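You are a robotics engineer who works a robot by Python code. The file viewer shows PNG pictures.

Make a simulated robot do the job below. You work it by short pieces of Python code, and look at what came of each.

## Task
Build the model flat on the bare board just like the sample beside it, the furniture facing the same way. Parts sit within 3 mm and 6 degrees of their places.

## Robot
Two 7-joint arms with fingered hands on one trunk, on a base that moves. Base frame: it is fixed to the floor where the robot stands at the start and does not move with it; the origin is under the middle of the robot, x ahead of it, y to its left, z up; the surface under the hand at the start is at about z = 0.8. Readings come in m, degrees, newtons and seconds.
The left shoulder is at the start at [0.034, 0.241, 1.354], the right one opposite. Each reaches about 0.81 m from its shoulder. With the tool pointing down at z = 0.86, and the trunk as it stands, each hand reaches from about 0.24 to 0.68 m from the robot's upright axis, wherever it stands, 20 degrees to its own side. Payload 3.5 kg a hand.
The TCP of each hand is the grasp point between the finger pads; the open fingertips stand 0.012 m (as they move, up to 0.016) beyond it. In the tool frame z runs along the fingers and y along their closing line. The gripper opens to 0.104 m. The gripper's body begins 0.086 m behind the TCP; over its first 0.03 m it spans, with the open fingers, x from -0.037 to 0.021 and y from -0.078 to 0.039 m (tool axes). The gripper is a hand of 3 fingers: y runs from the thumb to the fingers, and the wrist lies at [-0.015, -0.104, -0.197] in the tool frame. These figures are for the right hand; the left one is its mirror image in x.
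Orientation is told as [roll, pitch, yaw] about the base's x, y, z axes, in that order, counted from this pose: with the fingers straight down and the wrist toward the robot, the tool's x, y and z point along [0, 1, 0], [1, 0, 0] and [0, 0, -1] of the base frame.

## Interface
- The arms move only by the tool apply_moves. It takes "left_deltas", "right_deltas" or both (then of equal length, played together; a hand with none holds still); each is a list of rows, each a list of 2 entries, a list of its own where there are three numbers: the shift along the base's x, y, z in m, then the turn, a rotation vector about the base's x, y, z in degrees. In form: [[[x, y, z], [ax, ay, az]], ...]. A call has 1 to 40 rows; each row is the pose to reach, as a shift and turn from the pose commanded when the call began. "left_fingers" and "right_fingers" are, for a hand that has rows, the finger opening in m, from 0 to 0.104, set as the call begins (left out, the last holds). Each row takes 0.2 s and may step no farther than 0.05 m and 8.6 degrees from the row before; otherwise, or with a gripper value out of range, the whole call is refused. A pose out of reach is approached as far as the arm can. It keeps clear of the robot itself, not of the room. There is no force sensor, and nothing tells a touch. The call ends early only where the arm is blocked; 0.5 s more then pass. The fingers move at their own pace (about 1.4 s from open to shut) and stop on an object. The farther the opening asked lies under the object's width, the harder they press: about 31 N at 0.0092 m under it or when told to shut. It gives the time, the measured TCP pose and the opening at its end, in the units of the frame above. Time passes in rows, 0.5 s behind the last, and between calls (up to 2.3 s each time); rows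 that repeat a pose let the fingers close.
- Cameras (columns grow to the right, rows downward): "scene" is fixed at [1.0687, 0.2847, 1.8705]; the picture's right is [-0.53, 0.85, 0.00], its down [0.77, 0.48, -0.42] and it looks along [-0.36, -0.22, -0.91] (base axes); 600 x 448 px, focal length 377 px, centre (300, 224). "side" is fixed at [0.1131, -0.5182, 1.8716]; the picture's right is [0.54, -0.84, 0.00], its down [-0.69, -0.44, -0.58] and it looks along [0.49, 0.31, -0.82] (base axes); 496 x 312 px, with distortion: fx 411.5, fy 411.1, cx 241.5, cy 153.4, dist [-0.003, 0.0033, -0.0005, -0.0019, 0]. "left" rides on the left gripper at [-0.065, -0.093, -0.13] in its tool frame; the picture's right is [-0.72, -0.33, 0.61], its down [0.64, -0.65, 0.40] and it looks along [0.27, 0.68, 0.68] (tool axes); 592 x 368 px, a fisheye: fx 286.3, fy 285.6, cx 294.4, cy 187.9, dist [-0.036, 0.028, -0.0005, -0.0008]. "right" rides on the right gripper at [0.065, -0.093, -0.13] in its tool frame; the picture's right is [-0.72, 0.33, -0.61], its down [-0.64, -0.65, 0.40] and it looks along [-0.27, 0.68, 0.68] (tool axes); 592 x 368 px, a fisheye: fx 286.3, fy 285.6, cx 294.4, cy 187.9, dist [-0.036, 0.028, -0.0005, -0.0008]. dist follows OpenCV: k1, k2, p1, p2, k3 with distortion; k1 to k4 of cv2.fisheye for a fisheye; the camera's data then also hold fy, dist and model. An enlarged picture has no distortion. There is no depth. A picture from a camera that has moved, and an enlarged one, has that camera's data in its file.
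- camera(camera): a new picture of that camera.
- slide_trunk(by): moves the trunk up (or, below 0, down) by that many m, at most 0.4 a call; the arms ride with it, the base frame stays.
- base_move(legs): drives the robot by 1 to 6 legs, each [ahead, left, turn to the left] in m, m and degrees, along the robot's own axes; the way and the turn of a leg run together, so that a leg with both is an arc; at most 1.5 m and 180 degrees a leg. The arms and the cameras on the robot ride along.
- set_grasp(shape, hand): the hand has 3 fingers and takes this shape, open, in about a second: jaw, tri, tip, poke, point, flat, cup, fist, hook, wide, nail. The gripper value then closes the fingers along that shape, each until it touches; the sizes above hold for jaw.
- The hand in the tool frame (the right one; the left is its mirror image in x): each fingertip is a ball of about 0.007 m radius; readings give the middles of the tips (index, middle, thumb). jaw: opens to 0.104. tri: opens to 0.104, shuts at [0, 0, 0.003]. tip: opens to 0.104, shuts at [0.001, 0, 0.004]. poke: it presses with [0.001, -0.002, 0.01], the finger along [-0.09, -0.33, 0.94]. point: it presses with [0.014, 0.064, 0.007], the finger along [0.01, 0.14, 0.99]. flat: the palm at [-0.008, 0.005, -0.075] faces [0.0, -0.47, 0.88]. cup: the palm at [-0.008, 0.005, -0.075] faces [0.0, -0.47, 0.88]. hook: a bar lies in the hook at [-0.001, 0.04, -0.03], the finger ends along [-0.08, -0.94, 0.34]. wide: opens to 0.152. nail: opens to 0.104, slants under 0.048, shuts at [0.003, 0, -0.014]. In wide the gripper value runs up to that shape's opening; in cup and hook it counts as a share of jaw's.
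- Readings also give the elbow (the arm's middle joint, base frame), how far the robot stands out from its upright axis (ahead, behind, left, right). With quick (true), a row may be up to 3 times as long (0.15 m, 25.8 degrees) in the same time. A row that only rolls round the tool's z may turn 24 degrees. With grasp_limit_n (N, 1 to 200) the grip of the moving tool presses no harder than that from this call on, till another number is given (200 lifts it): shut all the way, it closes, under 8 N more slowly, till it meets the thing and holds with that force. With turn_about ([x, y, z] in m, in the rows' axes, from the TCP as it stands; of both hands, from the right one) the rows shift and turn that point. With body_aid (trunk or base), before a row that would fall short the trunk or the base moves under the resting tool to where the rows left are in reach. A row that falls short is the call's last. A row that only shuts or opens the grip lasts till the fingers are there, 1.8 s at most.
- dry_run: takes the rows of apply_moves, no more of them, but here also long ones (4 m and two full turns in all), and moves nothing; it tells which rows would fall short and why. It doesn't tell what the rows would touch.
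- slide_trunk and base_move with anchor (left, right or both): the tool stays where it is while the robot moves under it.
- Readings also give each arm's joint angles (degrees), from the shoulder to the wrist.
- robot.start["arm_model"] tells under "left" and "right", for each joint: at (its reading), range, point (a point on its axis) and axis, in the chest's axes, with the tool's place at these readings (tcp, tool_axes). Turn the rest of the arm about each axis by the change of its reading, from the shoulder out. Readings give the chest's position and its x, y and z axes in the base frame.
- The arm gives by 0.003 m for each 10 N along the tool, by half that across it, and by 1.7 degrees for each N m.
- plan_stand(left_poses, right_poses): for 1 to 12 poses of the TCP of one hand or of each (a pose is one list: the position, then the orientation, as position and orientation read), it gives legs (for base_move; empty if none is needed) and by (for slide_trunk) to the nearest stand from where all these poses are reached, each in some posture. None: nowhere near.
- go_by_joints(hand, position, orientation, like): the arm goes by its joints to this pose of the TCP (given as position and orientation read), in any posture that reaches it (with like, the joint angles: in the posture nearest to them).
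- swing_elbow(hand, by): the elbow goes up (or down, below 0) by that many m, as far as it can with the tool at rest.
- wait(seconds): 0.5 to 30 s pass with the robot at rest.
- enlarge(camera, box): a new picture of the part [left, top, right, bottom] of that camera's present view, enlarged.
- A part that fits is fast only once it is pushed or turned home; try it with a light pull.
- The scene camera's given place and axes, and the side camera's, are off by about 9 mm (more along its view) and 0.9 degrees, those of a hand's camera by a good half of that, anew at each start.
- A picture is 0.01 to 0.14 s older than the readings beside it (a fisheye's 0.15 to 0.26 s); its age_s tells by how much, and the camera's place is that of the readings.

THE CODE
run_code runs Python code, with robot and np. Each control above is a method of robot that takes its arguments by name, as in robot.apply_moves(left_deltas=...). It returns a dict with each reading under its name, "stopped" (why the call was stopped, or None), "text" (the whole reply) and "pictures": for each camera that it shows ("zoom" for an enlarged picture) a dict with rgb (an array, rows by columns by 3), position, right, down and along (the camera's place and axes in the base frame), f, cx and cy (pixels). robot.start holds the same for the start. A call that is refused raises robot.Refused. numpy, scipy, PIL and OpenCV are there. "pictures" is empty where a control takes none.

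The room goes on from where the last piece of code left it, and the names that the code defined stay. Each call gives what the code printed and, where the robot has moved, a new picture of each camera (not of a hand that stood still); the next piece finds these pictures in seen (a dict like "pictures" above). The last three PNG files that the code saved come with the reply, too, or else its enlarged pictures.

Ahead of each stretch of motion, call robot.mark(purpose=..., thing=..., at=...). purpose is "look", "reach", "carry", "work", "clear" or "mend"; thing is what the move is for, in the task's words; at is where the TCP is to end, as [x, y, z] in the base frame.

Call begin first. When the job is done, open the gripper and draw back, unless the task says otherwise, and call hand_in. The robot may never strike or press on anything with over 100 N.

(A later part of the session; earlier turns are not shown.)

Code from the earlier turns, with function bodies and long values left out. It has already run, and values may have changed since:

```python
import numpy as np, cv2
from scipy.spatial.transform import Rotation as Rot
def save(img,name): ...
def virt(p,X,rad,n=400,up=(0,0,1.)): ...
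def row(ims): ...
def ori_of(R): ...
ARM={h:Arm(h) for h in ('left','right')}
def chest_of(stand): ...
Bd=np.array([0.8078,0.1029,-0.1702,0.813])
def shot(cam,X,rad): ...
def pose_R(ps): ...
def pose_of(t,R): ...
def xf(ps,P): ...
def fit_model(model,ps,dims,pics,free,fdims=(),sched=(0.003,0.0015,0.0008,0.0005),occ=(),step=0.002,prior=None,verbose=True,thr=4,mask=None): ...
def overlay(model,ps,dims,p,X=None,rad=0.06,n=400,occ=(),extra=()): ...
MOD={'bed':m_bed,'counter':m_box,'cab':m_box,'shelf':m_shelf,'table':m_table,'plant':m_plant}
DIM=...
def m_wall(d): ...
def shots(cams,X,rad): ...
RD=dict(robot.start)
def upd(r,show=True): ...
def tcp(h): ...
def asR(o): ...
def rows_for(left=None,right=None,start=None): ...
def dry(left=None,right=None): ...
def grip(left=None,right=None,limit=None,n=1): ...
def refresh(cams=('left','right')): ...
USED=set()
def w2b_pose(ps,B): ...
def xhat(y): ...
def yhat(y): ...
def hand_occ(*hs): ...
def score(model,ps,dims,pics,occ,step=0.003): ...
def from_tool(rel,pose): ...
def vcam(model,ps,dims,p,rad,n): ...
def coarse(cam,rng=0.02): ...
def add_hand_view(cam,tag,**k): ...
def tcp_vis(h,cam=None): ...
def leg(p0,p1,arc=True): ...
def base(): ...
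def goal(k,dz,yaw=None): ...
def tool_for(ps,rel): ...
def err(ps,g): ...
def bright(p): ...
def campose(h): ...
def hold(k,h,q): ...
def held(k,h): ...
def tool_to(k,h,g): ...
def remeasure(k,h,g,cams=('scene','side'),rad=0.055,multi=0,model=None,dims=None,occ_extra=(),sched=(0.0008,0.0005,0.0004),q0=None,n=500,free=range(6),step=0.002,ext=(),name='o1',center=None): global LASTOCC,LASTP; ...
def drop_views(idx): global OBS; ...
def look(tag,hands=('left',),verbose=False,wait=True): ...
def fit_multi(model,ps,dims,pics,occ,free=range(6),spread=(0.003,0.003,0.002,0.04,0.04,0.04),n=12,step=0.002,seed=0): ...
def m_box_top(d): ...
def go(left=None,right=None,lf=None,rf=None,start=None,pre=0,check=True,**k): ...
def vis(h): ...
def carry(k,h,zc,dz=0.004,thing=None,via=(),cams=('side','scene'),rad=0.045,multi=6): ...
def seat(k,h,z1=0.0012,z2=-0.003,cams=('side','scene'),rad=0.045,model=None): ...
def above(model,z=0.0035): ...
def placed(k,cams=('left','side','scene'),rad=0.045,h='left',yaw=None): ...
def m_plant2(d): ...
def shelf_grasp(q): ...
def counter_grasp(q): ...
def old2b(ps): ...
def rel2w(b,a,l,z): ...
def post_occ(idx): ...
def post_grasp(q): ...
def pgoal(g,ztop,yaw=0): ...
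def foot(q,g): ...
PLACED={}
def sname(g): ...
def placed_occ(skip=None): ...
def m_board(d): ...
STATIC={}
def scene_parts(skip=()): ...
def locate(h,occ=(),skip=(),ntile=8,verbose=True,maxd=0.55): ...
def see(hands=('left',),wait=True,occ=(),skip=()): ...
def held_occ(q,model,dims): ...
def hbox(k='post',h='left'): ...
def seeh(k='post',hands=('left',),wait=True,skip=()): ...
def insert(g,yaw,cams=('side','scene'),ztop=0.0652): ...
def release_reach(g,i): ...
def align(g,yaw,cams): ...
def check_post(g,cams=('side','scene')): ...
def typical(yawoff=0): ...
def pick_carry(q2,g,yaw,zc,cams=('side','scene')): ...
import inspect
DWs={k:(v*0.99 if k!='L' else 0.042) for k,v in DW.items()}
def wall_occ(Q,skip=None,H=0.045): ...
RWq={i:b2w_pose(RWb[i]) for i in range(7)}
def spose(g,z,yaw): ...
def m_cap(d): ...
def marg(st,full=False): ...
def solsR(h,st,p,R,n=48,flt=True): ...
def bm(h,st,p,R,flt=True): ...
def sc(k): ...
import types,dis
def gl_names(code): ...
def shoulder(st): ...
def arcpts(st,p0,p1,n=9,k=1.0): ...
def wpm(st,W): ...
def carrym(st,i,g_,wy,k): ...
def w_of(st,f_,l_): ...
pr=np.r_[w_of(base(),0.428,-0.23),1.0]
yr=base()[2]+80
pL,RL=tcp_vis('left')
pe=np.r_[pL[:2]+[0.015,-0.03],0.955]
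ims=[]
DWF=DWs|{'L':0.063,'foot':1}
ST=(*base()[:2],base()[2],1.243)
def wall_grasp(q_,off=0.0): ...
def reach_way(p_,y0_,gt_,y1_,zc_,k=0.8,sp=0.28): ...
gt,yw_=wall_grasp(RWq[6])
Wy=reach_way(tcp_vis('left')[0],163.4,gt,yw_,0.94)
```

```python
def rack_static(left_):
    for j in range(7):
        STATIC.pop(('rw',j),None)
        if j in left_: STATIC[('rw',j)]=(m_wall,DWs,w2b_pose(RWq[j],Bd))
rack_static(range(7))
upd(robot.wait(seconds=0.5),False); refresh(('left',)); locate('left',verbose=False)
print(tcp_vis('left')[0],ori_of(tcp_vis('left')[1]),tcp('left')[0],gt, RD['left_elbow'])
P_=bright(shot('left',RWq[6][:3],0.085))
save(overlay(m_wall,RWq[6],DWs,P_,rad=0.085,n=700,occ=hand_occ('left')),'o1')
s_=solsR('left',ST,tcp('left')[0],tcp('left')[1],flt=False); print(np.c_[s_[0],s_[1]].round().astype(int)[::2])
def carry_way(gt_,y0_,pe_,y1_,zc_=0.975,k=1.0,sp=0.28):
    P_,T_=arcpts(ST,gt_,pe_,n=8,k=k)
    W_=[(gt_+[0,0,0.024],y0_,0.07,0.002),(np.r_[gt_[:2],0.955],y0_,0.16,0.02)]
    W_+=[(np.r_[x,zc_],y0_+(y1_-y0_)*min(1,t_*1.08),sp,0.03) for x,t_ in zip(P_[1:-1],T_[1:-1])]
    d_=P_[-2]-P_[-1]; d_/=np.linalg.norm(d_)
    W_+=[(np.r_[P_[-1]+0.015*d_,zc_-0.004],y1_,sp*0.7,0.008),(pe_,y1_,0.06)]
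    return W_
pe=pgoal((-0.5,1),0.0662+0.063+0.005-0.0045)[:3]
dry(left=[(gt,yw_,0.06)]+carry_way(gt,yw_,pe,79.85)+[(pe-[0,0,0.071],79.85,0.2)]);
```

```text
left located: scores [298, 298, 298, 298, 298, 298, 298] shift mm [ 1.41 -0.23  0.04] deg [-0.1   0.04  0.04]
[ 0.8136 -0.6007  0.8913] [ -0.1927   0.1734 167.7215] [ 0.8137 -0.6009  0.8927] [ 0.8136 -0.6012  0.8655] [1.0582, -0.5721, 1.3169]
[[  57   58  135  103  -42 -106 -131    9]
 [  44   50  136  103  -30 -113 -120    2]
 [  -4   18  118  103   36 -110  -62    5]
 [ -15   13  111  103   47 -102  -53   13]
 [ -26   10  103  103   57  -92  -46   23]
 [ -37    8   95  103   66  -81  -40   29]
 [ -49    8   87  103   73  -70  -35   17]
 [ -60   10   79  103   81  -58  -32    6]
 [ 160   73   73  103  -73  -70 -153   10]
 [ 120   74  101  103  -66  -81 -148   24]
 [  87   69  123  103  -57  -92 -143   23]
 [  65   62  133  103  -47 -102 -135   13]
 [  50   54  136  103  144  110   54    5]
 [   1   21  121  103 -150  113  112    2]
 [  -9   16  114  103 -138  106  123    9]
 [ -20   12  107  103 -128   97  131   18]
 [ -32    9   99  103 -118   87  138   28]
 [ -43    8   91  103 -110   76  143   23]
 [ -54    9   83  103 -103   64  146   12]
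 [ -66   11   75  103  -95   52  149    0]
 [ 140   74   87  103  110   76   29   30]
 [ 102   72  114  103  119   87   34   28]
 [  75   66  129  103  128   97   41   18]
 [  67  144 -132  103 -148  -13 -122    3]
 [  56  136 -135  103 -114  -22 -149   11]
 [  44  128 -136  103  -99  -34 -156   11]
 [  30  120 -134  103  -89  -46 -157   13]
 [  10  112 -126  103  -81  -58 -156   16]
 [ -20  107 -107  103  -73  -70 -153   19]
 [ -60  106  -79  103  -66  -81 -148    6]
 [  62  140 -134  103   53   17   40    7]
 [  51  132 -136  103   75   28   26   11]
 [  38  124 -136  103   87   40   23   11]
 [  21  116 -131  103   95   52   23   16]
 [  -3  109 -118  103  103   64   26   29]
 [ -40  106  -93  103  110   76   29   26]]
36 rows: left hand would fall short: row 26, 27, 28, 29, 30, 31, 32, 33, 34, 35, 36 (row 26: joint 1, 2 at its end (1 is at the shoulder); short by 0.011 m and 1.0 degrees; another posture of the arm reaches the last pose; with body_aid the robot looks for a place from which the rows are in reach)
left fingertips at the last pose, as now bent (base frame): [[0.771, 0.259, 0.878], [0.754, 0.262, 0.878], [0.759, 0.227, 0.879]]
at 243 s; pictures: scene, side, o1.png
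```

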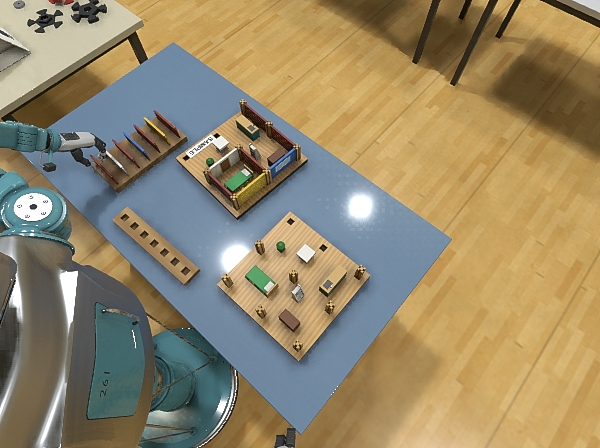

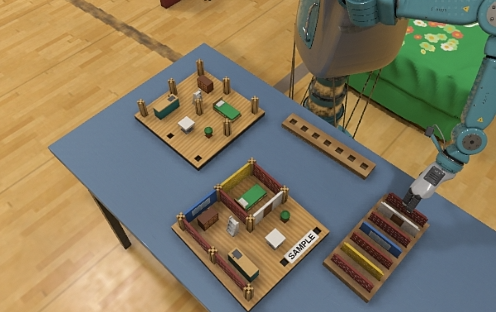

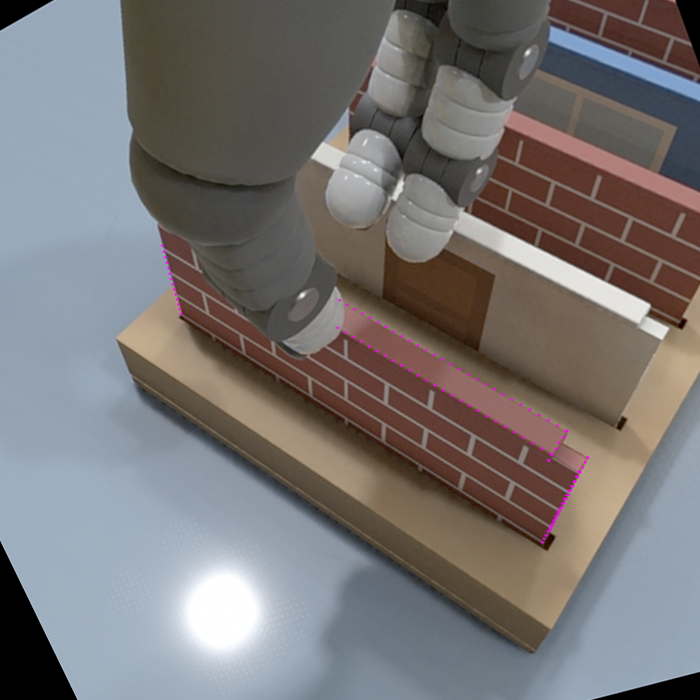

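```python
def postures(p_,y_,n=36,st=None):
    st=ST if st is None else st
    c_,Rc=chest_of(st); Q_,E_,mg,W_=ARM['left'].ik(Rc.T@(np.array(p_)-c_),Rc.T@asR(y_),n)
    Ew=E_@Rc.T+c_
    for q_,e_,m_,ec in zip(Q_,Ew,mg,E_):
        if m_>-3 and q_[5]<20: print(q_.round().astype(int),'m',int(m_),'elbow',e_.round(2),'r',np.hypot(*ec[:2]).round(2))
print(shoulder(ST)); postures(tcp('left')[0],168); print(); postures([0.68,-0.25,0.975],140); print(); postures(pe,80)
```

```text
[ 1.0691 -0.2958  1.2422]
[  57   58  135  103  -42 -106 -131] m 8 elbow [ 0.8  -0.39  1.14] r 0.52
[  48   53  136  103  -34 -111 -124] m 4 elbow [ 0.81 -0.38  1.11] r 0.51
[  40   47  136  103  -25 -115 -116] m 0 elbow [ 0.83 -0.37  1.08] r 0.49
[  32   42  134  103  -15 -118 -108] m -2 elbow [ 0.85 -0.37  1.05] r 0.47
[  11   27  126  103   16 -118  -80] m -2 elbow [ 0.93 -0.38  0.98] r 0.4
[   5   23  123  103   25 -115  -72] m 0 elbow [ 0.97 -0.39  0.97] r 0.38
[  -2   19  119  103   34 -111  -64] m 4 elbow [ 1.   -0.4   0.97] r 0.36
[  -9   15  114  103   42 -106  -57] m 9 elbow [ 1.03 -0.42  0.97] r 0.35
[ -17   13  109  103   49 -100  -52] m 15 elbow [ 1.06 -0.43  0.97] r 0.34
[-24  10 104 103  56 -94 -47] m 21 elbow [ 1.09 -0.45  0.98] r 0.34
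[-32   9  99 103  61 -87 -42] m 28 elbow [ 1.12 -0.47  1.  ] r 0.34
[-39   8  94 103  67 -79 -39] m 26 elbow [ 1.14 -0.49  1.02] r 0.35
[-47   8  88 103  72 -72 -36] m 19 elbow [ 1.16 -0.51  1.05] r 0.37
[-54   9  83 103  77 -64 -33] m 11 elbow [ 1.17 -0.53  1.08] r 0.38
[-62  10  77 103  82 -56 -32] m 4 elbow [ 1.18 -0.55  1.11] r 0.4
[ 153   73   77  103  -72  -72 -152] m 16 elbow [ 0.83 -0.47  1.3 ] r 0.54
[ 127   74   97  103  -67  -80 -149] m 22 elbow [ 0.81 -0.45  1.27] r 0.54
[ 102   72  114  103  -61  -87 -146] m 26 elbow [ 0.8  -0.43  1.24] r 0.54
[  83   68  125  103  -55  -94 -141] m 21 elbow [ 0.79 -0.42  1.21] r 0.54
[  68   63  132  103  -49 -100 -136] m 14 elbow [ 0.79 -0.4   1.18] r 0.53
[  76  150 -129  103  158  -12  -74] m -2 elbow [ 1.1  -0.59  1.3 ] r 0.47
[  69  145 -132  103 -156  -12 -115] m 2 elbow [ 1.07 -0.59  1.32] r 0.48
[  62  140 -134  103 -125  -17 -141] m 7 elbow [ 1.04 -0.58  1.34] r 0.49
[  54  135 -135  103 -110  -24 -151] m 11 elbow [ 1.   -0.57  1.35] r 0.49
[  47  129 -136  103 -100  -32 -156] m 10 elbow [ 0.97 -0.56  1.35] r 0.5
[  38  124 -136  103  -93  -40 -157] m 11 elbow [ 0.94 -0.54  1.35] r 0.51
[  27  118 -133  103  -87  -48 -157] m 13 elbow [ 0.9  -0.53  1.35] r 0.52
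[  14  113 -128  103  -82  -56 -156] m 15 elbow [ 0.87 -0.51  1.34] r 0.53
[  -3  109 -118  103  -77  -64 -155] m 17 elbow [ 0.85 -0.49  1.32] r 0.53
[ -27  107 -103  103  -72  -72 -152] m 19 elbow [ 0.83 -0.47  1.3 ] r 0.54
[ -54  106  -83  103  -67  -80 -149] m 12 elbow [ 0.81 -0.45  1.27] r 0.54
[  76  150 -129  103  -22   12  106] m -2 elbow [ 1.1  -0.59  1.3 ] r 0.47
[  69  145 -132  103   24   12   65] m 2 elbow [ 1.07 -0.59  1.32] r 0.48
[  62  140 -134  103   55   17   39] m 7 elbow [ 1.04 -0.58  1.34] r 0.49

[ 135   21  129  123  -64  -50 -145] m 18 elbow [ 0.83 -0.22  1.42] r 0.43
[ 128   16  126  123  -62  -58 -140] m 21 elbow [ 0.83 -0.18  1.39] r 0.43
[ 121   11  122  123  -60  -66 -135] m 21 elbow [ 0.84 -0.15  1.37] r 0.43
[ 113    7  118  123  -58  -74 -130] m 21 elbow [ 0.84 -0.12  1.34] r 0.42
[ 106    3  113  123  -55  -81 -125] m 21 elbow [ 0.85 -0.1   1.3 ] r 0.42
[  98    0  108  123  -51  -89 -119] m 21 elbow [ 0.85 -0.08  1.26] r 0.42
[  90   -2  103  123  -47  -95 -113] m 19 elbow [ 0.86 -0.08  1.22] r 0.41
[  81   -3   97  123  -41 -102 -107] m 13 elbow [ 0.87 -0.08  1.18] r 0.41
[  73   -4   91  123  -35 -107  -99] m 7 elbow [ 0.88 -0.08  1.14] r 0.4
[  64   -4   85  123  -28 -112  -91] m 2 elbow [ 0.89 -0.1   1.1 ] r 0.39
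[  56   -3   79  123  -20 -116  -82] m 0 elbow [ 0.9  -0.12  1.07] r 0.37
[  24    9   60  123   16 -117  -42] m -2 elbow [ 0.93 -0.25  0.98] r 0.35
[  17   14   56  123   24 -114  -32] m 0 elbow [ 0.94 -0.29  0.97] r 0.36
[  10   19   52  123   32 -110  -24] m 4 elbow [ 0.94 -0.33  0.97] r 0.37
[   3   24   50  123   38 -105  -16] m 10 elbow [ 0.95 -0.37  0.98] r 0.39
[ -4  30  48 123  44 -99  -9] m 16 elbow [ 0.95 -0.41  0.99] r 0.41
[-12  36  46 123  49 -92  -3] m 21 elbow [ 0.95 -0.45  1.01] r 0.43
[-19  42  46 123  53 -85   3] m 21 elbow [ 0.94 -0.48  1.04] r 0.46
[-28  47  47 123  56 -78   8] m 21 elbow [ 0.94 -0.51  1.07] r 0.48
[-38  53  49 123  59 -70  14] m 21 elbow [ 0.93 -0.53  1.1 ] r 0.5
[-50  59  53 123  61 -62  18] m 16 elbow [ 0.93 -0.54  1.14] r 0.52
[-64  63  61 123  63 -54  23] m 1 elbow [ 0.92 -0.55  1.18] r 0.53
[ 157   38  134  123  -60  -26 -166] m 6 elbow [ 0.84 -0.34  1.44] r 0.46
[ 149   32  133  123  -63  -34 -157] m 13 elbow [ 0.84 -0.3   1.44] r 0.45
[ 142   26  131  123  -64  -42 -150] m 15 elbow [ 0.83 -0.26  1.43] r 0.44
[165  44 134 123 129  18   0] m 5 elbow [ 0.85 -0.38  1.43] r 0.47
[ 168  144 -134  123   49  -92   -3] m 1 elbow [ 0.95 -0.45  1.01] r 0.43
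[ 161  138 -134  123   53  -85    3] m 8 elbow [ 0.94 -0.48  1.04] r 0.46
[ 152  133 -133  123   56  -78    8] m 13 elbow [ 0.94 -0.51  1.07] r 0.48
[ 142  127 -131  123   59  -70   14] m 15 elbow [ 0.93 -0.53  1.1 ] r 0.5
[ 130  121 -127  123   61  -62   18] m 20 elbow [ 0.93 -0.54  1.14] r 0.52
[ 116  117 -119  123   63  -54   23] m 21 elbow [ 0.92 -0.55  1.18] r 0.53
[  97  113 -108  123   64  -46   29] m 21 elbow [ 0.91 -0.55  1.22] r 0.53
[ 76 112 -93 123  64 -38  35] m 21 elbow [ 0.9  -0.55  1.27] r 0.53
[ 53 112 -78 123  62 -30  42] m 21 elbow [ 0.89 -0.53  1.3 ] r 0.53
[ 33 115 -65 123  56 -22  53] m 21 elbow [ 0.88 -0.51  1.34] r 0.53
[ 17 119 -56 123  43 -15  71] m 21 elbow [ 0.87 -0.49  1.37] r 0.51
[  4 125 -50 123  12 -11 108] m 21 elbow [ 0.86 -0.45  1.4 ] r 0.5
[ -6 130 -47 123 -30 -12 154] m 16 elbow [ 0.85 -0.42  1.42] r 0.49
[ -23  142  -46  123  -60  -26 -166] m 5 elbow [ 0.84 -0.34  1.44] r 0.46
[ -31  148  -47  123  -63  -34 -157] m 0 elbow [ 0.84 -0.3   1.44] r 0.45
[  17  119  -56  123 -137   15 -109] m 21 elbow [ 0.87 -0.49  1.37] r 0.51
[ -6 130 -47 123 150  12 -26] m 13 elbow [ 0.85 -0.42  1.42] r 0.49
[-15 136 -46 123 129  18   0] m 10 elbow [ 0.85 -0.38  1.43] r 0.47

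[100 -14 147  42 -99 -52 -85] m 0 elbow [ 0.92 -0.03  1.26] r 0.37
[ 97 -16 137  42 -89 -56 -85] m 6 elbow [ 0.93 -0.03  1.25] r 0.36
[ 95 -19 127  42 -80 -59 -85] m 4 elbow [ 0.94 -0.02  1.24] r 0.35
[ 92 -20 117  42 -72 -63 -84] m 2 elbow [ 0.94 -0.02  1.23] r 0.35
[ 88 -22 106  42 -63 -66 -82] m 1 elbow [ 0.95 -0.02  1.21] r 0.35
[ 85 -22  95  42 -54 -69 -80] m 0 elbow [ 0.95 -0.02  1.2 ] r 0.34
[ 81 -22  85  42 -46 -72 -78] m 0 elbow [ 0.95 -0.02  1.19] r 0.34
[ 77 -22  74  42 -38 -75 -75] m 1 elbow [ 0.95 -0.02  1.18] r 0.34
[ 74 -20  63  42 -29 -77 -72] m 2 elbow [ 0.95 -0.03  1.16] r 0.34
[ 71 -19  53  42 -20 -78 -68] m 4 elbow [ 0.95 -0.03  1.15] r 0.35
[ 68 -16  43  42 -12 -79 -65] m 6 elbow [ 0.94 -0.04  1.14] r 0.35
[ 66 -14  33  42  -3 -80 -61] m 9 elbow [ 0.93 -0.05  1.13] r 0.35
[ 65 -11  23  42   5 -80 -57] m 12 elbow [ 0.92 -0.06  1.13] r 0.36
[ 63  -7  13  42  14 -79 -53] m 15 elbow [ 0.92 -0.06  1.12] r 0.37
[ 63  -4   4  42  23 -78 -50] m 19 elbow [ 0.91 -0.07  1.12] r 0.37
[ 63  -1  -5  42  31 -76 -46] m 22 elbow [ 0.89 -0.08  1.12] r 0.38
[ 64   3 -15  42  40 -74 -43] m 25 elbow [ 0.88 -0.09  1.12] r 0.39
[ 65   6 -24  42  48 -71 -41] m 28 elbow [ 0.87 -0.1   1.13] r 0.4
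[ 66   9 -34  42  57 -69 -38] m 31 elbow [ 0.86 -0.1   1.13] r 0.41
[ 69  12 -44  42  65 -65 -36] m 34 elbow [ 0.86 -0.11  1.14] r 0.42
[ 71  14 -54  42  74 -62 -35] m 36 elbow [ 0.85 -0.11  1.15] r 0.42
[ 74  16 -64  42  83 -58 -34] m 38 elbow [ 0.84 -0.11  1.16] r 0.43
[ 78  17 -74  42  92 -55 -34] m 39 elbow [ 0.84 -0.11  1.17] r 0.43
[ 81  17 -85  42 101 -51 -34] m 39 elbow [ 0.83 -0.11  1.19] r 0.44
[ 85  17 -95  42 112 -47 -36] m 39 elbow [ 0.83 -0.11  1.2 ] r 0.44
[  88   17 -106   42  123  -44  -38] m 39 elbow [ 0.83 -0.11  1.21] r 0.44
[  91   16 -116   42  134  -41  -41] m 29 elbow [ 0.83 -0.11  1.23] r 0.43
[  95   14 -126   42  147  -39  -46] m 16 elbow [ 0.84 -0.1   1.24] r 0.43
[  97   12 -136   42  161  -37  -51] m 3 elbow [ 0.84 -0.09  1.25] r 0.43
at 243 s; pictures: none, as the robot has not moved
```

```python
def dtext(W_,start=None):
    kw=rows_for(W_,None,start or {h:tcp(h) for h in ('left','right')})
    try: return len(kw['left_deltas']),robot.dry_run(**kw)['text'].split('\n')[0]
    except robot.Refused as e: return -1,str(e)
def carry_way2(gt_,y0_,pe_,y1_,zc_=0.975,k=1.0,sp=0.28,ys=1.0,hump=0.0):
    P_,T_=arcpts(ST,gt_,pe_,n=8,k=k)
    W_=[(gt_+[0,0,0.024],y0_,0.07,0.002),(np.r_[gt_[:2],0.955],y0_,0.16,0.02)]
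    W_+=[(np.r_[x,zc_+hump*np.sin(np.pi*t_)],y0_+(y1_-y0_)*min(1,t_*1.08)**ys,sp,0.03) for x,t_ in zip(P_[1:-1],T_[1:-1])]
    d_=P_[-2]-P_[-1]; d_/=np.linalg.norm(d_)
    W_+=[(np.r_[P_[-1]+0.015*d_,zc_-0.004],y1_,sp*0.7,0.008),(pe_,y1_,0.06)]
    return W_
import re
for k in (0,0.5,1,1.6,2.2):
    for hump in (0,0.08):
        for ys in (0.4,1,2.5):
            n_,tx=dtext([(gt,yw_,0.1)]+carry_way2(gt,yw_,pe,79.85,k=k,hump=hump,ys=ys)); m_=re.search(r'\(row.*?;',tx)
            print(k,hump,ys,n_,m_.group(0) if m_ else tx[:80])
```

```text
0 0 0.4 31 (row 26: joint 1, 2 at its end (1 is at the shoulder);
0 0 1 28 (row 13: joint 4 at its end (1 is at the shoulder);
0 0 2.5 29 (row 11: joint 4 at its end (1 is at the shoulder);
0 0.08 0.4 31 (row 14: joint 2 at its end (1 is at the shoulder);
0 0.08 1 29 (row 11: joint 2 at its end (1 is at the shoulder);
0 0.08 2.5 30 (row 11: joint 2, 4 at its end (1 is at the shoulder);
0.5 0 0.4 32 (row 27: joint 1, 2 at its end (1 is at the shoulder);
0.5 0 1 29 (row 24: joint 1, 2 at its end (1 is at the shoulder);
0.5 0 2.5 30 every row is in reach
0.5 0.08 0.4 33 (row 28: joint 1, 2 at its end (1 is at the shoulder);
0.5 0.08 1 30 (row 25: joint 1, 2 at its end (1 is at the shoulder);
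0.5 0.08 2.5 30 (row 11: joint 2 at its end (1 is at the shoulder);
1 0 0.4 35 (row 28: joint 1, 2 at its end (1 is at the shoulder);
1 0 1 32 (row 26: joint 1, 2 at its end (1 is at the shoulder);
1 0 2.5 32 every row is in reach
1 0.08 0.4 35 (row 29: joint 1, 2 at its end (1 is at the shoulder);
1 0.08 1 33 (row 27: joint 1, 2 at its end (1 is at the shoulder);
1 0.08 2.5 33 (row 28: joint 1, 2 at its end (1 is at the shoulder);
1.6 0 0.4 38 (row 15: the arm is stretched;
1.6 0 1 37 (row 17: the arm is stretched;
1.6 0 2.5 37 (row 23: joint 1 at its end (1 is at the shoulder);
1.6 0.08 0.4 39 (row 15: the arm is stretched;
1.6 0.08 1 37 (row 18: joint 1 at its end (1 is at the shoulder);
1.6 0.08 2.5 37 (row 28: joint 1, 2 at its end (1 is at the shoulder);
2.2 0 0.4 -1 the rows must be a list of 1 to 40 entries
2.2 0 1 -1 the rows must be a list of 1 to 40 entries
2.2 0 2.5 -1 the rows must be a list of 1 to 40 entries
2.2 0.08 0.4 -1 the rows must be a list of 1 to 40 entries
2.2 0.08 1 -1 the rows must be a list of 1 to 40 entries
2.2 0.08 2.5 -1 the rows must be a list of 1 to 40 entries
at 243 s; pictures: scene, side
```

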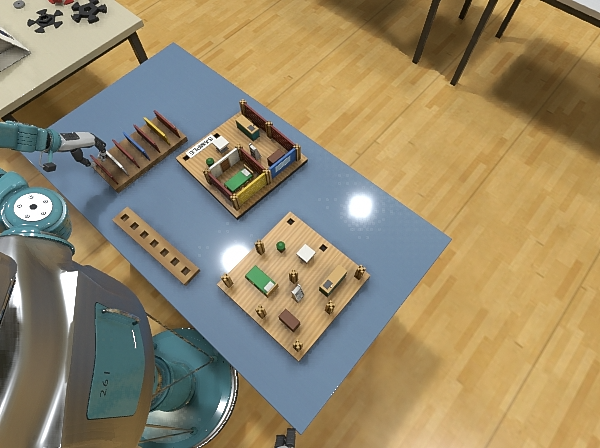

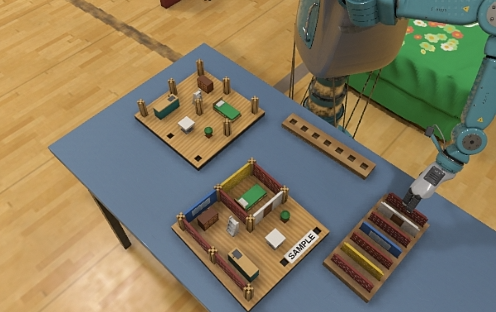

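```python
robot.mark(purpose='reach',thing='brick wall',at=gt.tolist())
go([(gt,yw_,0.06)],start=vis('left'))
grip(left=0.0,limit=12)
upd(robot.wait(seconds=0.5),False); refresh(('left',)); rack_static(range(6)); locate('left',verbose=False)
print(RD['left_fingertips'],tcp_vis('left')[0]-gt)
pics=[bright(p) for p in shots(['left','side','scene'],RWq[6][:3]-[0,0,0.01],0.08)]; occ=hand_occ('left')+wall_occ(RWq,6)
q=fit_multi(m_wall,RWq[6],DWs,pics,occ,n=3,spread=(0.0005,0.0005,0.0005,0.01,0.005,0.005)); err(q,RWq[6]); hold('wall','left',q)
save(row([overlay(m_wall,q,DWs,p,rad=0.075,n=500,occ=occ) for p in pics]),'o1')
```

```text
4 rows
t 244.5 stopped None base [1.2718, -0.1648, 130.0]
  left [0.8128, -0.6014, 0.8667] [0.2, -0.2, 167.8] gap 0.0171 q [79.0, 145.9, -136.9, 97.4, 17.8, 14.4, 65.8]
  right [1.1712, 0.3134, 0.9997] [0.1, 0.2, -150.3] gap 0.0542 q [69.6, 63.6, -66.2, 108.1, 103.4, -65.0, -42.5]
t 245.9 stopped None base [1.2718, -0.1648, 130.0]
  left [0.8125, -0.6011, 0.8666] [0.2, -0.2, 167.8] gap 0.0011 q [79.1, 145.9, -136.9, 97.4, 17.8, 14.4, 65.8]
  right [1.1711, 0.3133, 0.9997] [0.1, 0.2, -150.3] gap 0.0542 q [69.6, 63.6, -66.2, 108.1, 103.4, -65.0, -42.5]
left located: scores [290, 290, 288, 288, 288, 288, 288] shift mm [ 0.15 -0.14 -1.43] deg [-0.01  0.14  0.03]
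[[-0.006, 0.0049, 0.0038], [0.011, 0.0068, 0.0034], [-0.0003, -0.0076, 0.0029]] [-0.001   0.0004 -0.0008]
scores [204, 204, 203, 200, 145, 136]
pose [ 0.8139 -0.6011  0.872 ] [-1.2  -0.54 77.96] {} | ['left 92/107 0.07', 'side 127/134 0.06', 'scene 139/164 0.07'] sd [0.03 0.06 0.07 0.11 0.15 0.05]
off (a,b,z) mm [-0.32  0.17  2.04] turn deg [-0.96 -0.78  0.08]
at 246 s; pictures: scene, left, side, o1.png
```

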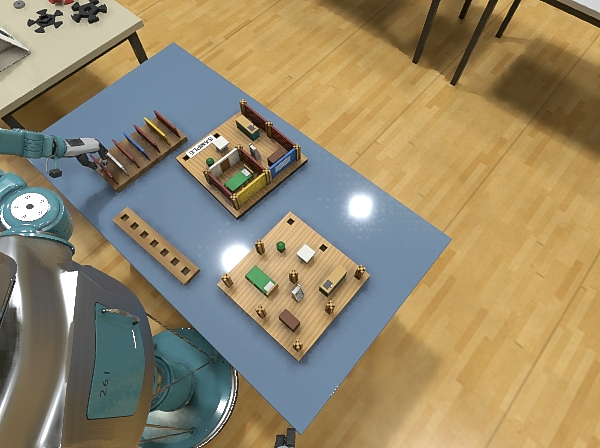

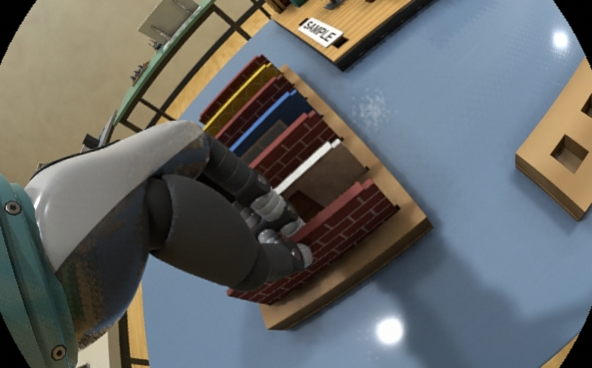

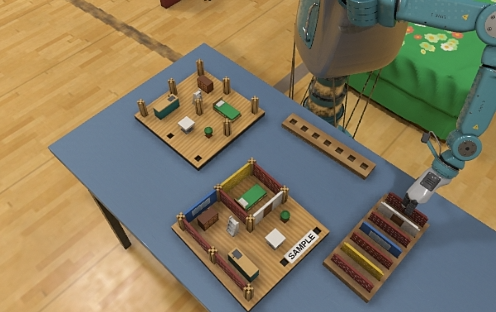

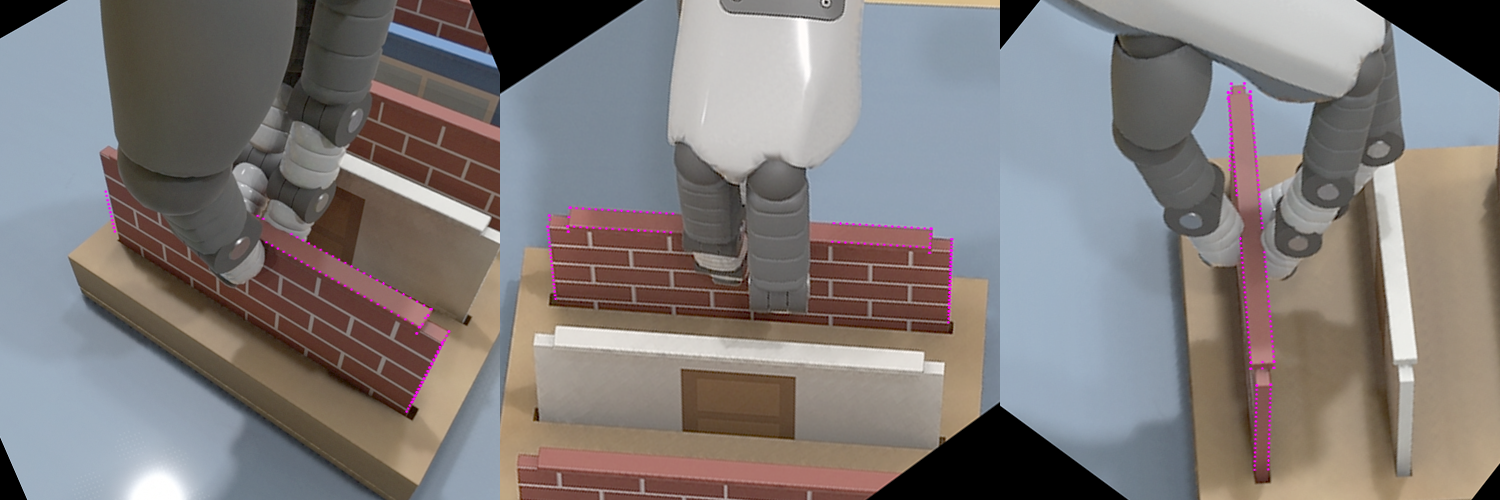

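```python
def wgoal(g_,wy,h):
    "wall pose, its bottom h over the board; centred on the measured post tops"
    ends=[(int(np.floor(g_[0])),int(np.floor(g_[1]))),(int(np.ceil(g_[0])),int(np.ceil(g_[1])))]
    A,B=[PLACED[e][:2] for e in ends]; yaw=np.arctan2(*(B-A)[::-1])
    return np.r_[(A+B)/2,Bd[3]+0.063+h,0,0,yaw]
print(wgoal((-0.5,1),0,0),pgoal((-0.5,1),0.063),wgoal((1,0.5),90,0),pgoal((1,0.5),0.063,90))
pe,Re=tool_to('wall','left',wgoal((-0.5,1),0,0.0662+0.007)); print(pe,ori_of(Re))
p_now,R_now=tcp_vis('left')
def carry3(pe_,Re_,**kw):
    p_,R_=tcp_vis('left'); W_=carry_way2(p_,ori_of(R_)[2],pe_,ori_of(Re_)[2],**kw)
    W_[0]=(W_[0][0],R_,*W_[0][2:]); W_[1]=(W_[1][0],R_,*W_[1][2:]); W_[-1]=(pe_,Re_,*W_[-1][2:]); W_[-2]=(W_[-2][0],Re_,*W_[-2][2:])
    return W_
for zc_ in (0.975,0.99):
  for k in (0.5,0.75,1,1.25):
    out=[]
    for ys in (1.5,2,2.5,3,4):
        n_,tx=dtext(carry3(pe,Re,k=k,ys=ys,zc_=zc_)+[(pe-[0,0,0.074],Re,0.2)],vis('left')); m_=re.search(r'\(row.*?at its',tx)
        out.append((ys,n_,m_.group(0)[1:-7] if m_ else tx[:30]))
    print(zc_,k,out)
```

```text
[ 0.7623  0.2434  0.8867  0.      0.     -0.1765] [ 0.7621  0.2434  0.8867  0.      0.     -0.1771] [0.9427 0.145  0.8867 0.     0.     1.3928] [0.9426 0.1451 0.8867 0.     0.     1.3937]
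[0.7626 0.2448 0.9525] [-0.9572 -1.1152 79.6929]
0.975 0.5 [(1.5, 31, 'every row is in reach'), (2, 31, 'every row is in reach'), (2.5, 32, 'every row is in reach'), (3, 32, 'every row is in reach'), (4, 33, 'every row is in reach')]
0.975 0.75 [(1.5, 33, 'row 24: joint 1, 2'), (2, 33, 'every row is in reach'), (2.5, 33, 'every row is in reach'), (3, 33, 'every row is in reach'), (4, 34, 'every row is in reach')]
0.975 1 [(1.5, 34, 'row 24: joint 1, 2'), (2, 34, 'row 24: joint 1, 2'), (2.5, 34, 'every row is in reach'), (3, 34, 'every row is in reach'), (4, 35, 'every row is in reach')]
0.975 1.25 [(1.5, 36, 'row 25: joint 1, 2'), (2, 36, 'row 25: joint 1, 2'), (2.5, 36, 'row 25: joint 1, 2'), (3, 36, 'row 26: joint 1, 2'), (4, 36, 'row 26: joint 1, 2')]
0.99 0.5 [(1.5, 33, 'every row is in reach'), (2, 33, 'every row is in reach'), (2.5, 33, 'every row is in reach'), (3, 33, 'every row is in reach'), (4, 34, 'row 14: joint 2, 5')]
0.99 0.75 [(1.5, 34, 'row 24: joint 1, 2'), (2, 34, 'every row is in reach'), (2.5, 34, 'every row is in reach'), (3, 34, 'every row is in reach'), (4, 35, 'every row is in reach')]
0.99 1 [(1.5, 35, 'row 25: joint 1, 2'), (2, 35, 'row 25: joint 1, 2'), (2.5, 35, 'row 25: joint 1, 2'), (3, 35, 'every row is in reach'), (4, 36, 'every row is in reach')]
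0.99 1.25 [(1.5, 37, 'row 25: joint 1, 2'), (2, 37, 'row 26: joint 1, 2'), (2.5, 37, 'row 26: joint 1, 2'), (3, 37, 'row 26: joint 1, 2'), (4, 37, 'row 26: joint 1, 2')]
at 246 s; pictures: scene, side
```

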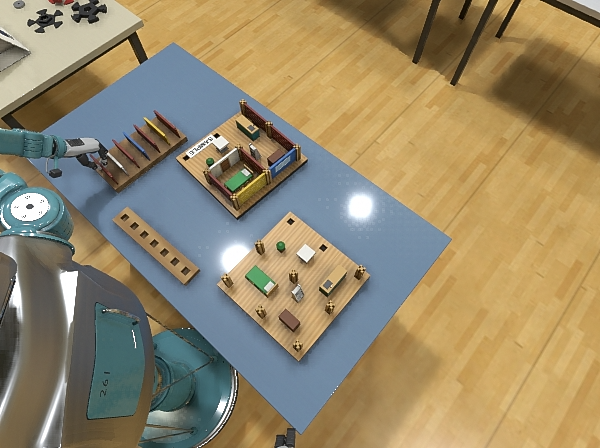

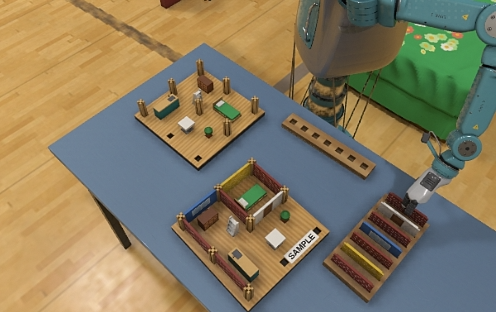

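```python
robot.mark(purpose='carry',thing='brick wall',at=pe.tolist())
go(carry3(pe,Re,k=0.6,ys=2.5,zc_=0.99),start=vis('left'))
rack_static([])
seeh('wall')
def corners(q_,gl_):
    Rg=pose_R(gl_); out=[Rg.T@(xf(q_,[s*0.0603,0,-0.063])-xf(gl_,[s*0.0603,0,-0.063])) for s in (-1,1)]
    print('bottom corners (along, across, up) mm',[(o*1000).round(2).tolist() for o in out]); return np.array(out)
gl=wgoal((-0.5,1),0,0.0662)
q=remeasure('wall','left',gl,cams=('side','scene','right'),rad=0.085,multi=5,occ_extra=placed_occ(),name='o2'); corners(q,gl)
```

```text
30 rows
t 252.9 stopped None base [1.2718, -0.1648, 130.0]
  left [0.7636, 0.2445, 0.9543] [-0.8, -0.8, 80.0] gap 0.0 q [71.4, 20.5, -56.6, 55.7, 74.3, -61.4, -26.5]
  right [1.1711, 0.3133, 0.9997] [0.1, 0.2, -150.3] gap 0.0542 q [69.6, 63.6, -66.2, 108.1, 103.4, -65.1, -42.5]
left located: scores [694, 694, 694, 693, 693, 693, 451] shift mm [ 0.34 -1.26 -1.37] deg [0.09 0.07 0.23]
scores [130, 129, 120, 119, 107, 95, 90, 86, 65, 57]
pose [0.7629 0.2431 0.9613] [  1.74  -0.41 -12.62] {} | ['left 123/200 0.20', 'side 68/239 0.32', 'scene 44/156 0.27', 'right 43/207 0.20'] sd [0.08 0.08 0.09 0.09 0.09 0.08]
off (a,b,z) mm [ 0.63 -0.2   8.37] turn deg [ 1.79 -0.06 -2.51]
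in tool [ 0.4 -0.7 -7.5] moved in hand mm [-0.24  0.7   0.06] deg [ 1.93 -0.61 -2.8 ]
bottom corners (along, across, up) mm [[0.8, 4.4, 8.38], [0.69, -0.88, 8.43]]
at 253 s; pictures: scene, left, side, o2.png
```

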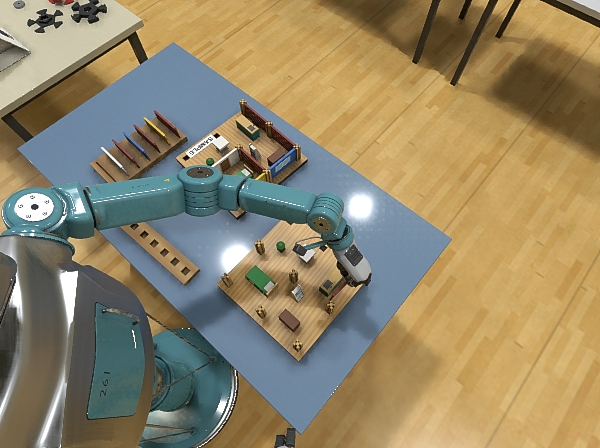

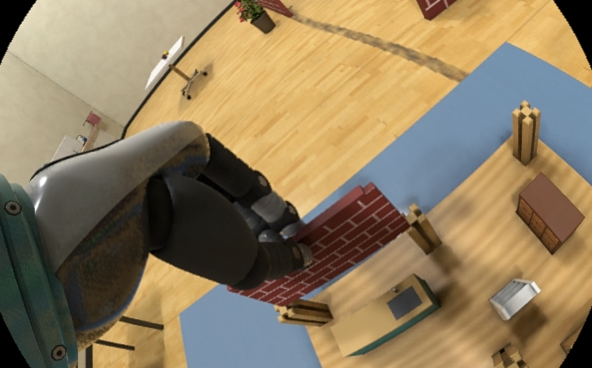

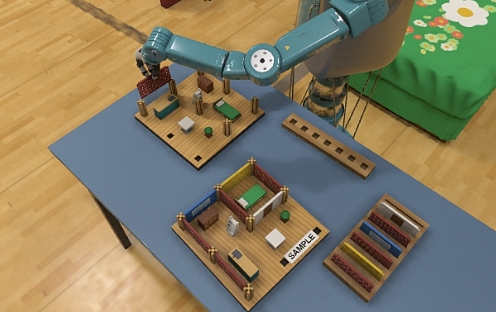

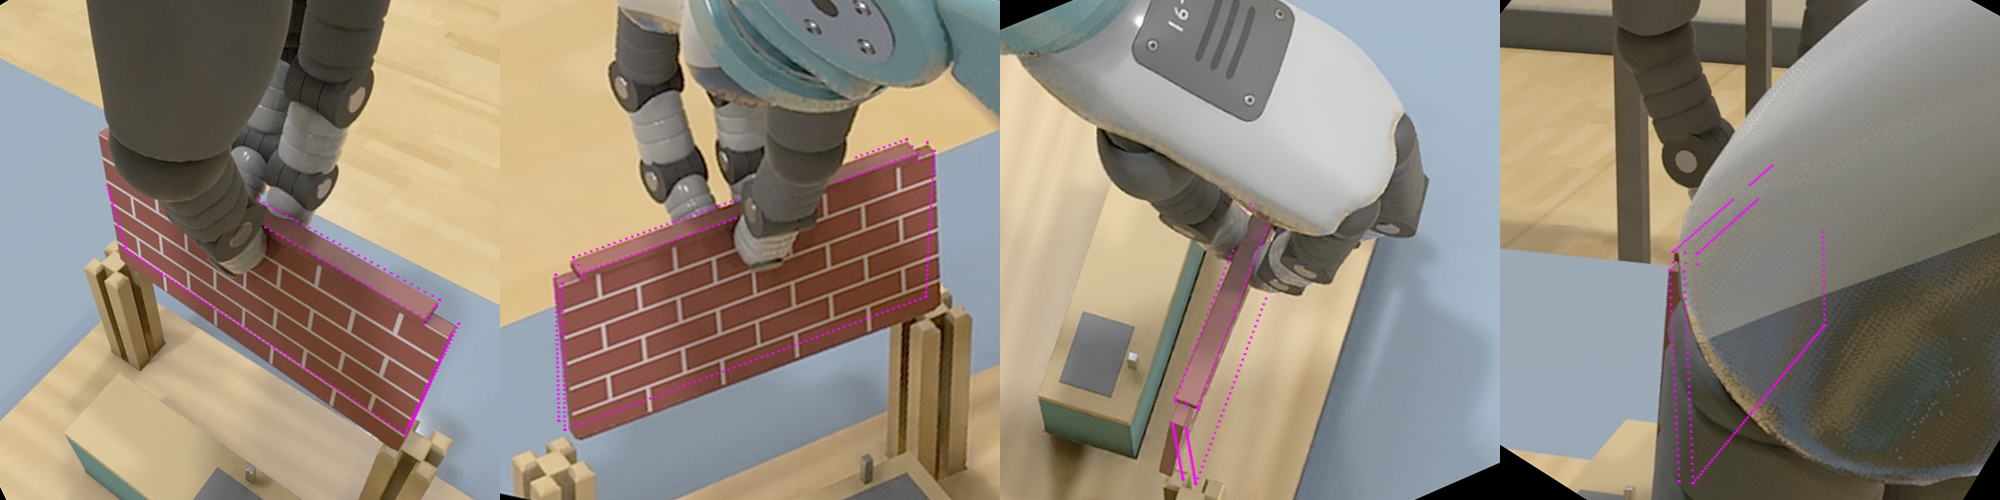

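```python
def rot_own(q_,ax,deg,about=(0,0,-0.009)):
    R_=pose_R(q_); X_=xf(q_,list(about)); Rn=R_@Rot.from_rotvec(np.radians(deg)*np.array(ax,float)).as_matrix()
    return R_,Rn,X_
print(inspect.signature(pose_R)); 
Rq_=pose_R(q); print(np.round(Rq_-Rot.from_rotvec([q[3],q[4],0]).as_matrix()@Rot.from_rotvec([0,0,q[5]]).as_matrix(),5)); print(np.round(Rq_-Rot.from_euler('xyz',q[3:]).as_matrix(),5))
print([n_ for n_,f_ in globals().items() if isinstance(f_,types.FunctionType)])
print(RD['left_fingertips'])
pics=[bright(p) for p in shots(['left','side','scene'],q[:3]-[0,0,0.03],0.085)]
ims=[]
for s in (-1,1):
    X_=xf(gl,[s*0.06,0,-0.06]); ims.append(row([virt(bright(shot(c_,X_,0.03)),X_,0.022,n=450)['rgb'] for c_ in ('left','side','scene')]))
save(np.concatenate(ims,0),'o1')
```

```text
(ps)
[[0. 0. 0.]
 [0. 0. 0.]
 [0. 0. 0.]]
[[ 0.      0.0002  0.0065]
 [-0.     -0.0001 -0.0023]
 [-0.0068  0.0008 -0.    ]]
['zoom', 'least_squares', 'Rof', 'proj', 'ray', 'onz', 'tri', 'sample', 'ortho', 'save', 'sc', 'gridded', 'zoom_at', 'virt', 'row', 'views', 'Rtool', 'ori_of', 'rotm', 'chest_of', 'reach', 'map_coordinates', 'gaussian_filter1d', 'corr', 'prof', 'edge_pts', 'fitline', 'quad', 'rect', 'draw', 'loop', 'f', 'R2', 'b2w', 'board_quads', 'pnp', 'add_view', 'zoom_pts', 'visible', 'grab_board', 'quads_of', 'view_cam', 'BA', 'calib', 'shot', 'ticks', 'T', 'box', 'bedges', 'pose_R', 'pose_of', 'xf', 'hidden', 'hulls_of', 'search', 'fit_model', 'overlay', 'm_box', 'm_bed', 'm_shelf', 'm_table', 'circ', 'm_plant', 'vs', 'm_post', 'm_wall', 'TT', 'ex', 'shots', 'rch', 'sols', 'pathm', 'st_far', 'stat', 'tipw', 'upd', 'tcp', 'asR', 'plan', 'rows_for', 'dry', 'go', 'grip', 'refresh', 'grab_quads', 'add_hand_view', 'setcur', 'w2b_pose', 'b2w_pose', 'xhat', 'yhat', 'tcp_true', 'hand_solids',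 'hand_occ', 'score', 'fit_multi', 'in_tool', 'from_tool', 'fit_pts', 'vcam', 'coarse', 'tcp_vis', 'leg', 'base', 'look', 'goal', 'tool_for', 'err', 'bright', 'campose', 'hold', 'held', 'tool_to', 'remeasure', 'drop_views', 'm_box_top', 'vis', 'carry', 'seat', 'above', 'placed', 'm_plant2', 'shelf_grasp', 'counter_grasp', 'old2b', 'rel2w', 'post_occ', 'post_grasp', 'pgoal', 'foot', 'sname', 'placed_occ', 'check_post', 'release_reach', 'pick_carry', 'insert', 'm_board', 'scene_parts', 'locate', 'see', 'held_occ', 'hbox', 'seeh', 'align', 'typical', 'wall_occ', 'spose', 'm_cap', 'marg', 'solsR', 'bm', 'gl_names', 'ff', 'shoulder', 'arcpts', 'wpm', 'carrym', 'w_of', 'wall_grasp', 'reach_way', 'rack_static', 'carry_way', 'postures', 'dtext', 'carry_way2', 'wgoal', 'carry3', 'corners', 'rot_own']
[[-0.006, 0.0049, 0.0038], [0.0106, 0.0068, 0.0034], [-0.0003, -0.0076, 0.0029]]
at 253 s; pictures: o1.png
```

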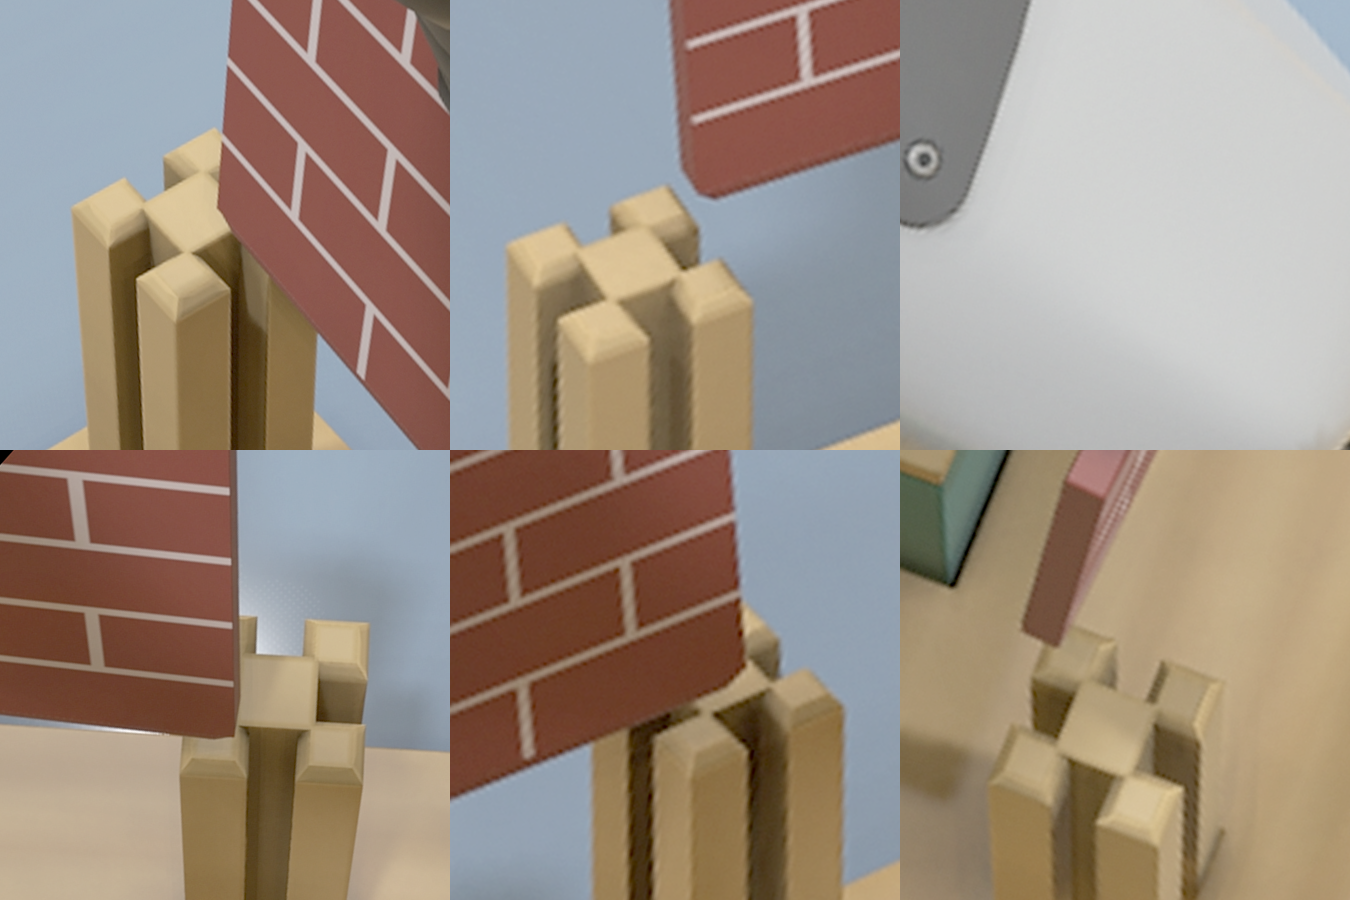

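```python
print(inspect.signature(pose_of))
def m_wall2(d):
    "as m_wall, with the bevelled foot: long bottom edges on the middle plane's sides"
    S,E=m_wall(dict(d,L=d['L']-d['cz'],foot=0)); E=[e for e in E]
    x=d['l']/2-d['cx']; y=d['t']/2-d['cy']; z=-d['L']
    from scipy.spatial import ConvexHull
    body=np.array([[sx*d['l']/2,sy*d['t']/2,zz] for sx in (-1,1) for sy in (-1,1) for zz in (-d['hc'],z+d['cz'])]+[[sx*x,sy*y,z] for sx in (-1,1) for sy in (-1,1)])
    S=[body,S[1]] if np.ptp(np.array(S[0])[:,2])>0.02 else [S[0],body]
    E+=[(np.array([-x,sy*y,z]),np.array([x,sy*y,z])) for sy in (-1,1)]
    return S,E
DW2=dict(DWs,L=0.063,cz=0.0015,cx=0.0013,cy=0.0)
def swing(q_,deg):
    R_,Rn,X_=rot_own(q_,(1,0,0),deg); return pose_of(X_-Rn@np.array([0,0,-0.009]),Rn)
occ=hand_occ('left')+placed_occ()
qh=q.copy(); qh[3:]=wgoal((-0.5,1),0,0)[3:]
cands=[]
for dg in (-14,-11,-8,-5,-2,1):
    for dy in (-2,0,2):
        q1=swing(qh,dg); q1[5]+=np.radians(dy)
        q1,_=fit_model(m_wall2,q1,DW2,pics,range(6),sched=(0.002,0.0015,0.001,0.0006,0.0004),occ=occ,step=0.003,verbose=False,thr=2.5)
        cands.append((score(m_wall2,q1,DW2,pics,occ),q1))
cands.sort(key=lambda c:-c[0]); print([int(c[0]) for c in cands])
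q,dd=fit_model(m_wall2,cands[0][1],DW2,pics,range(6),fdims=('L','l'),sched=(0.0006,0.0004,0.0003),occ=occ,thr=2.5); err(q,gl); corners(q,gl)
save(row([overlay(m_wall2,q,dd,p,X=q[:3]-[0,0,0.03],rad=0.075,n=620,occ=occ) for p in pics]),'o1')
```

```text
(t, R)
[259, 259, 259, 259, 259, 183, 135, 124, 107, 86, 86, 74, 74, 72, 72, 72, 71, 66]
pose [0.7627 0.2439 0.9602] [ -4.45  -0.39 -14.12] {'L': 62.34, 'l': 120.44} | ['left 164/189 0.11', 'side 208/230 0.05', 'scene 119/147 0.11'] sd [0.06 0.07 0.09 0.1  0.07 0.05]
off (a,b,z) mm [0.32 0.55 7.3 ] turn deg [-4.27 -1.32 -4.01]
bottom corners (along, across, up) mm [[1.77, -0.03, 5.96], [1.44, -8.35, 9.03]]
at 253 s; pictures: o1.png
```

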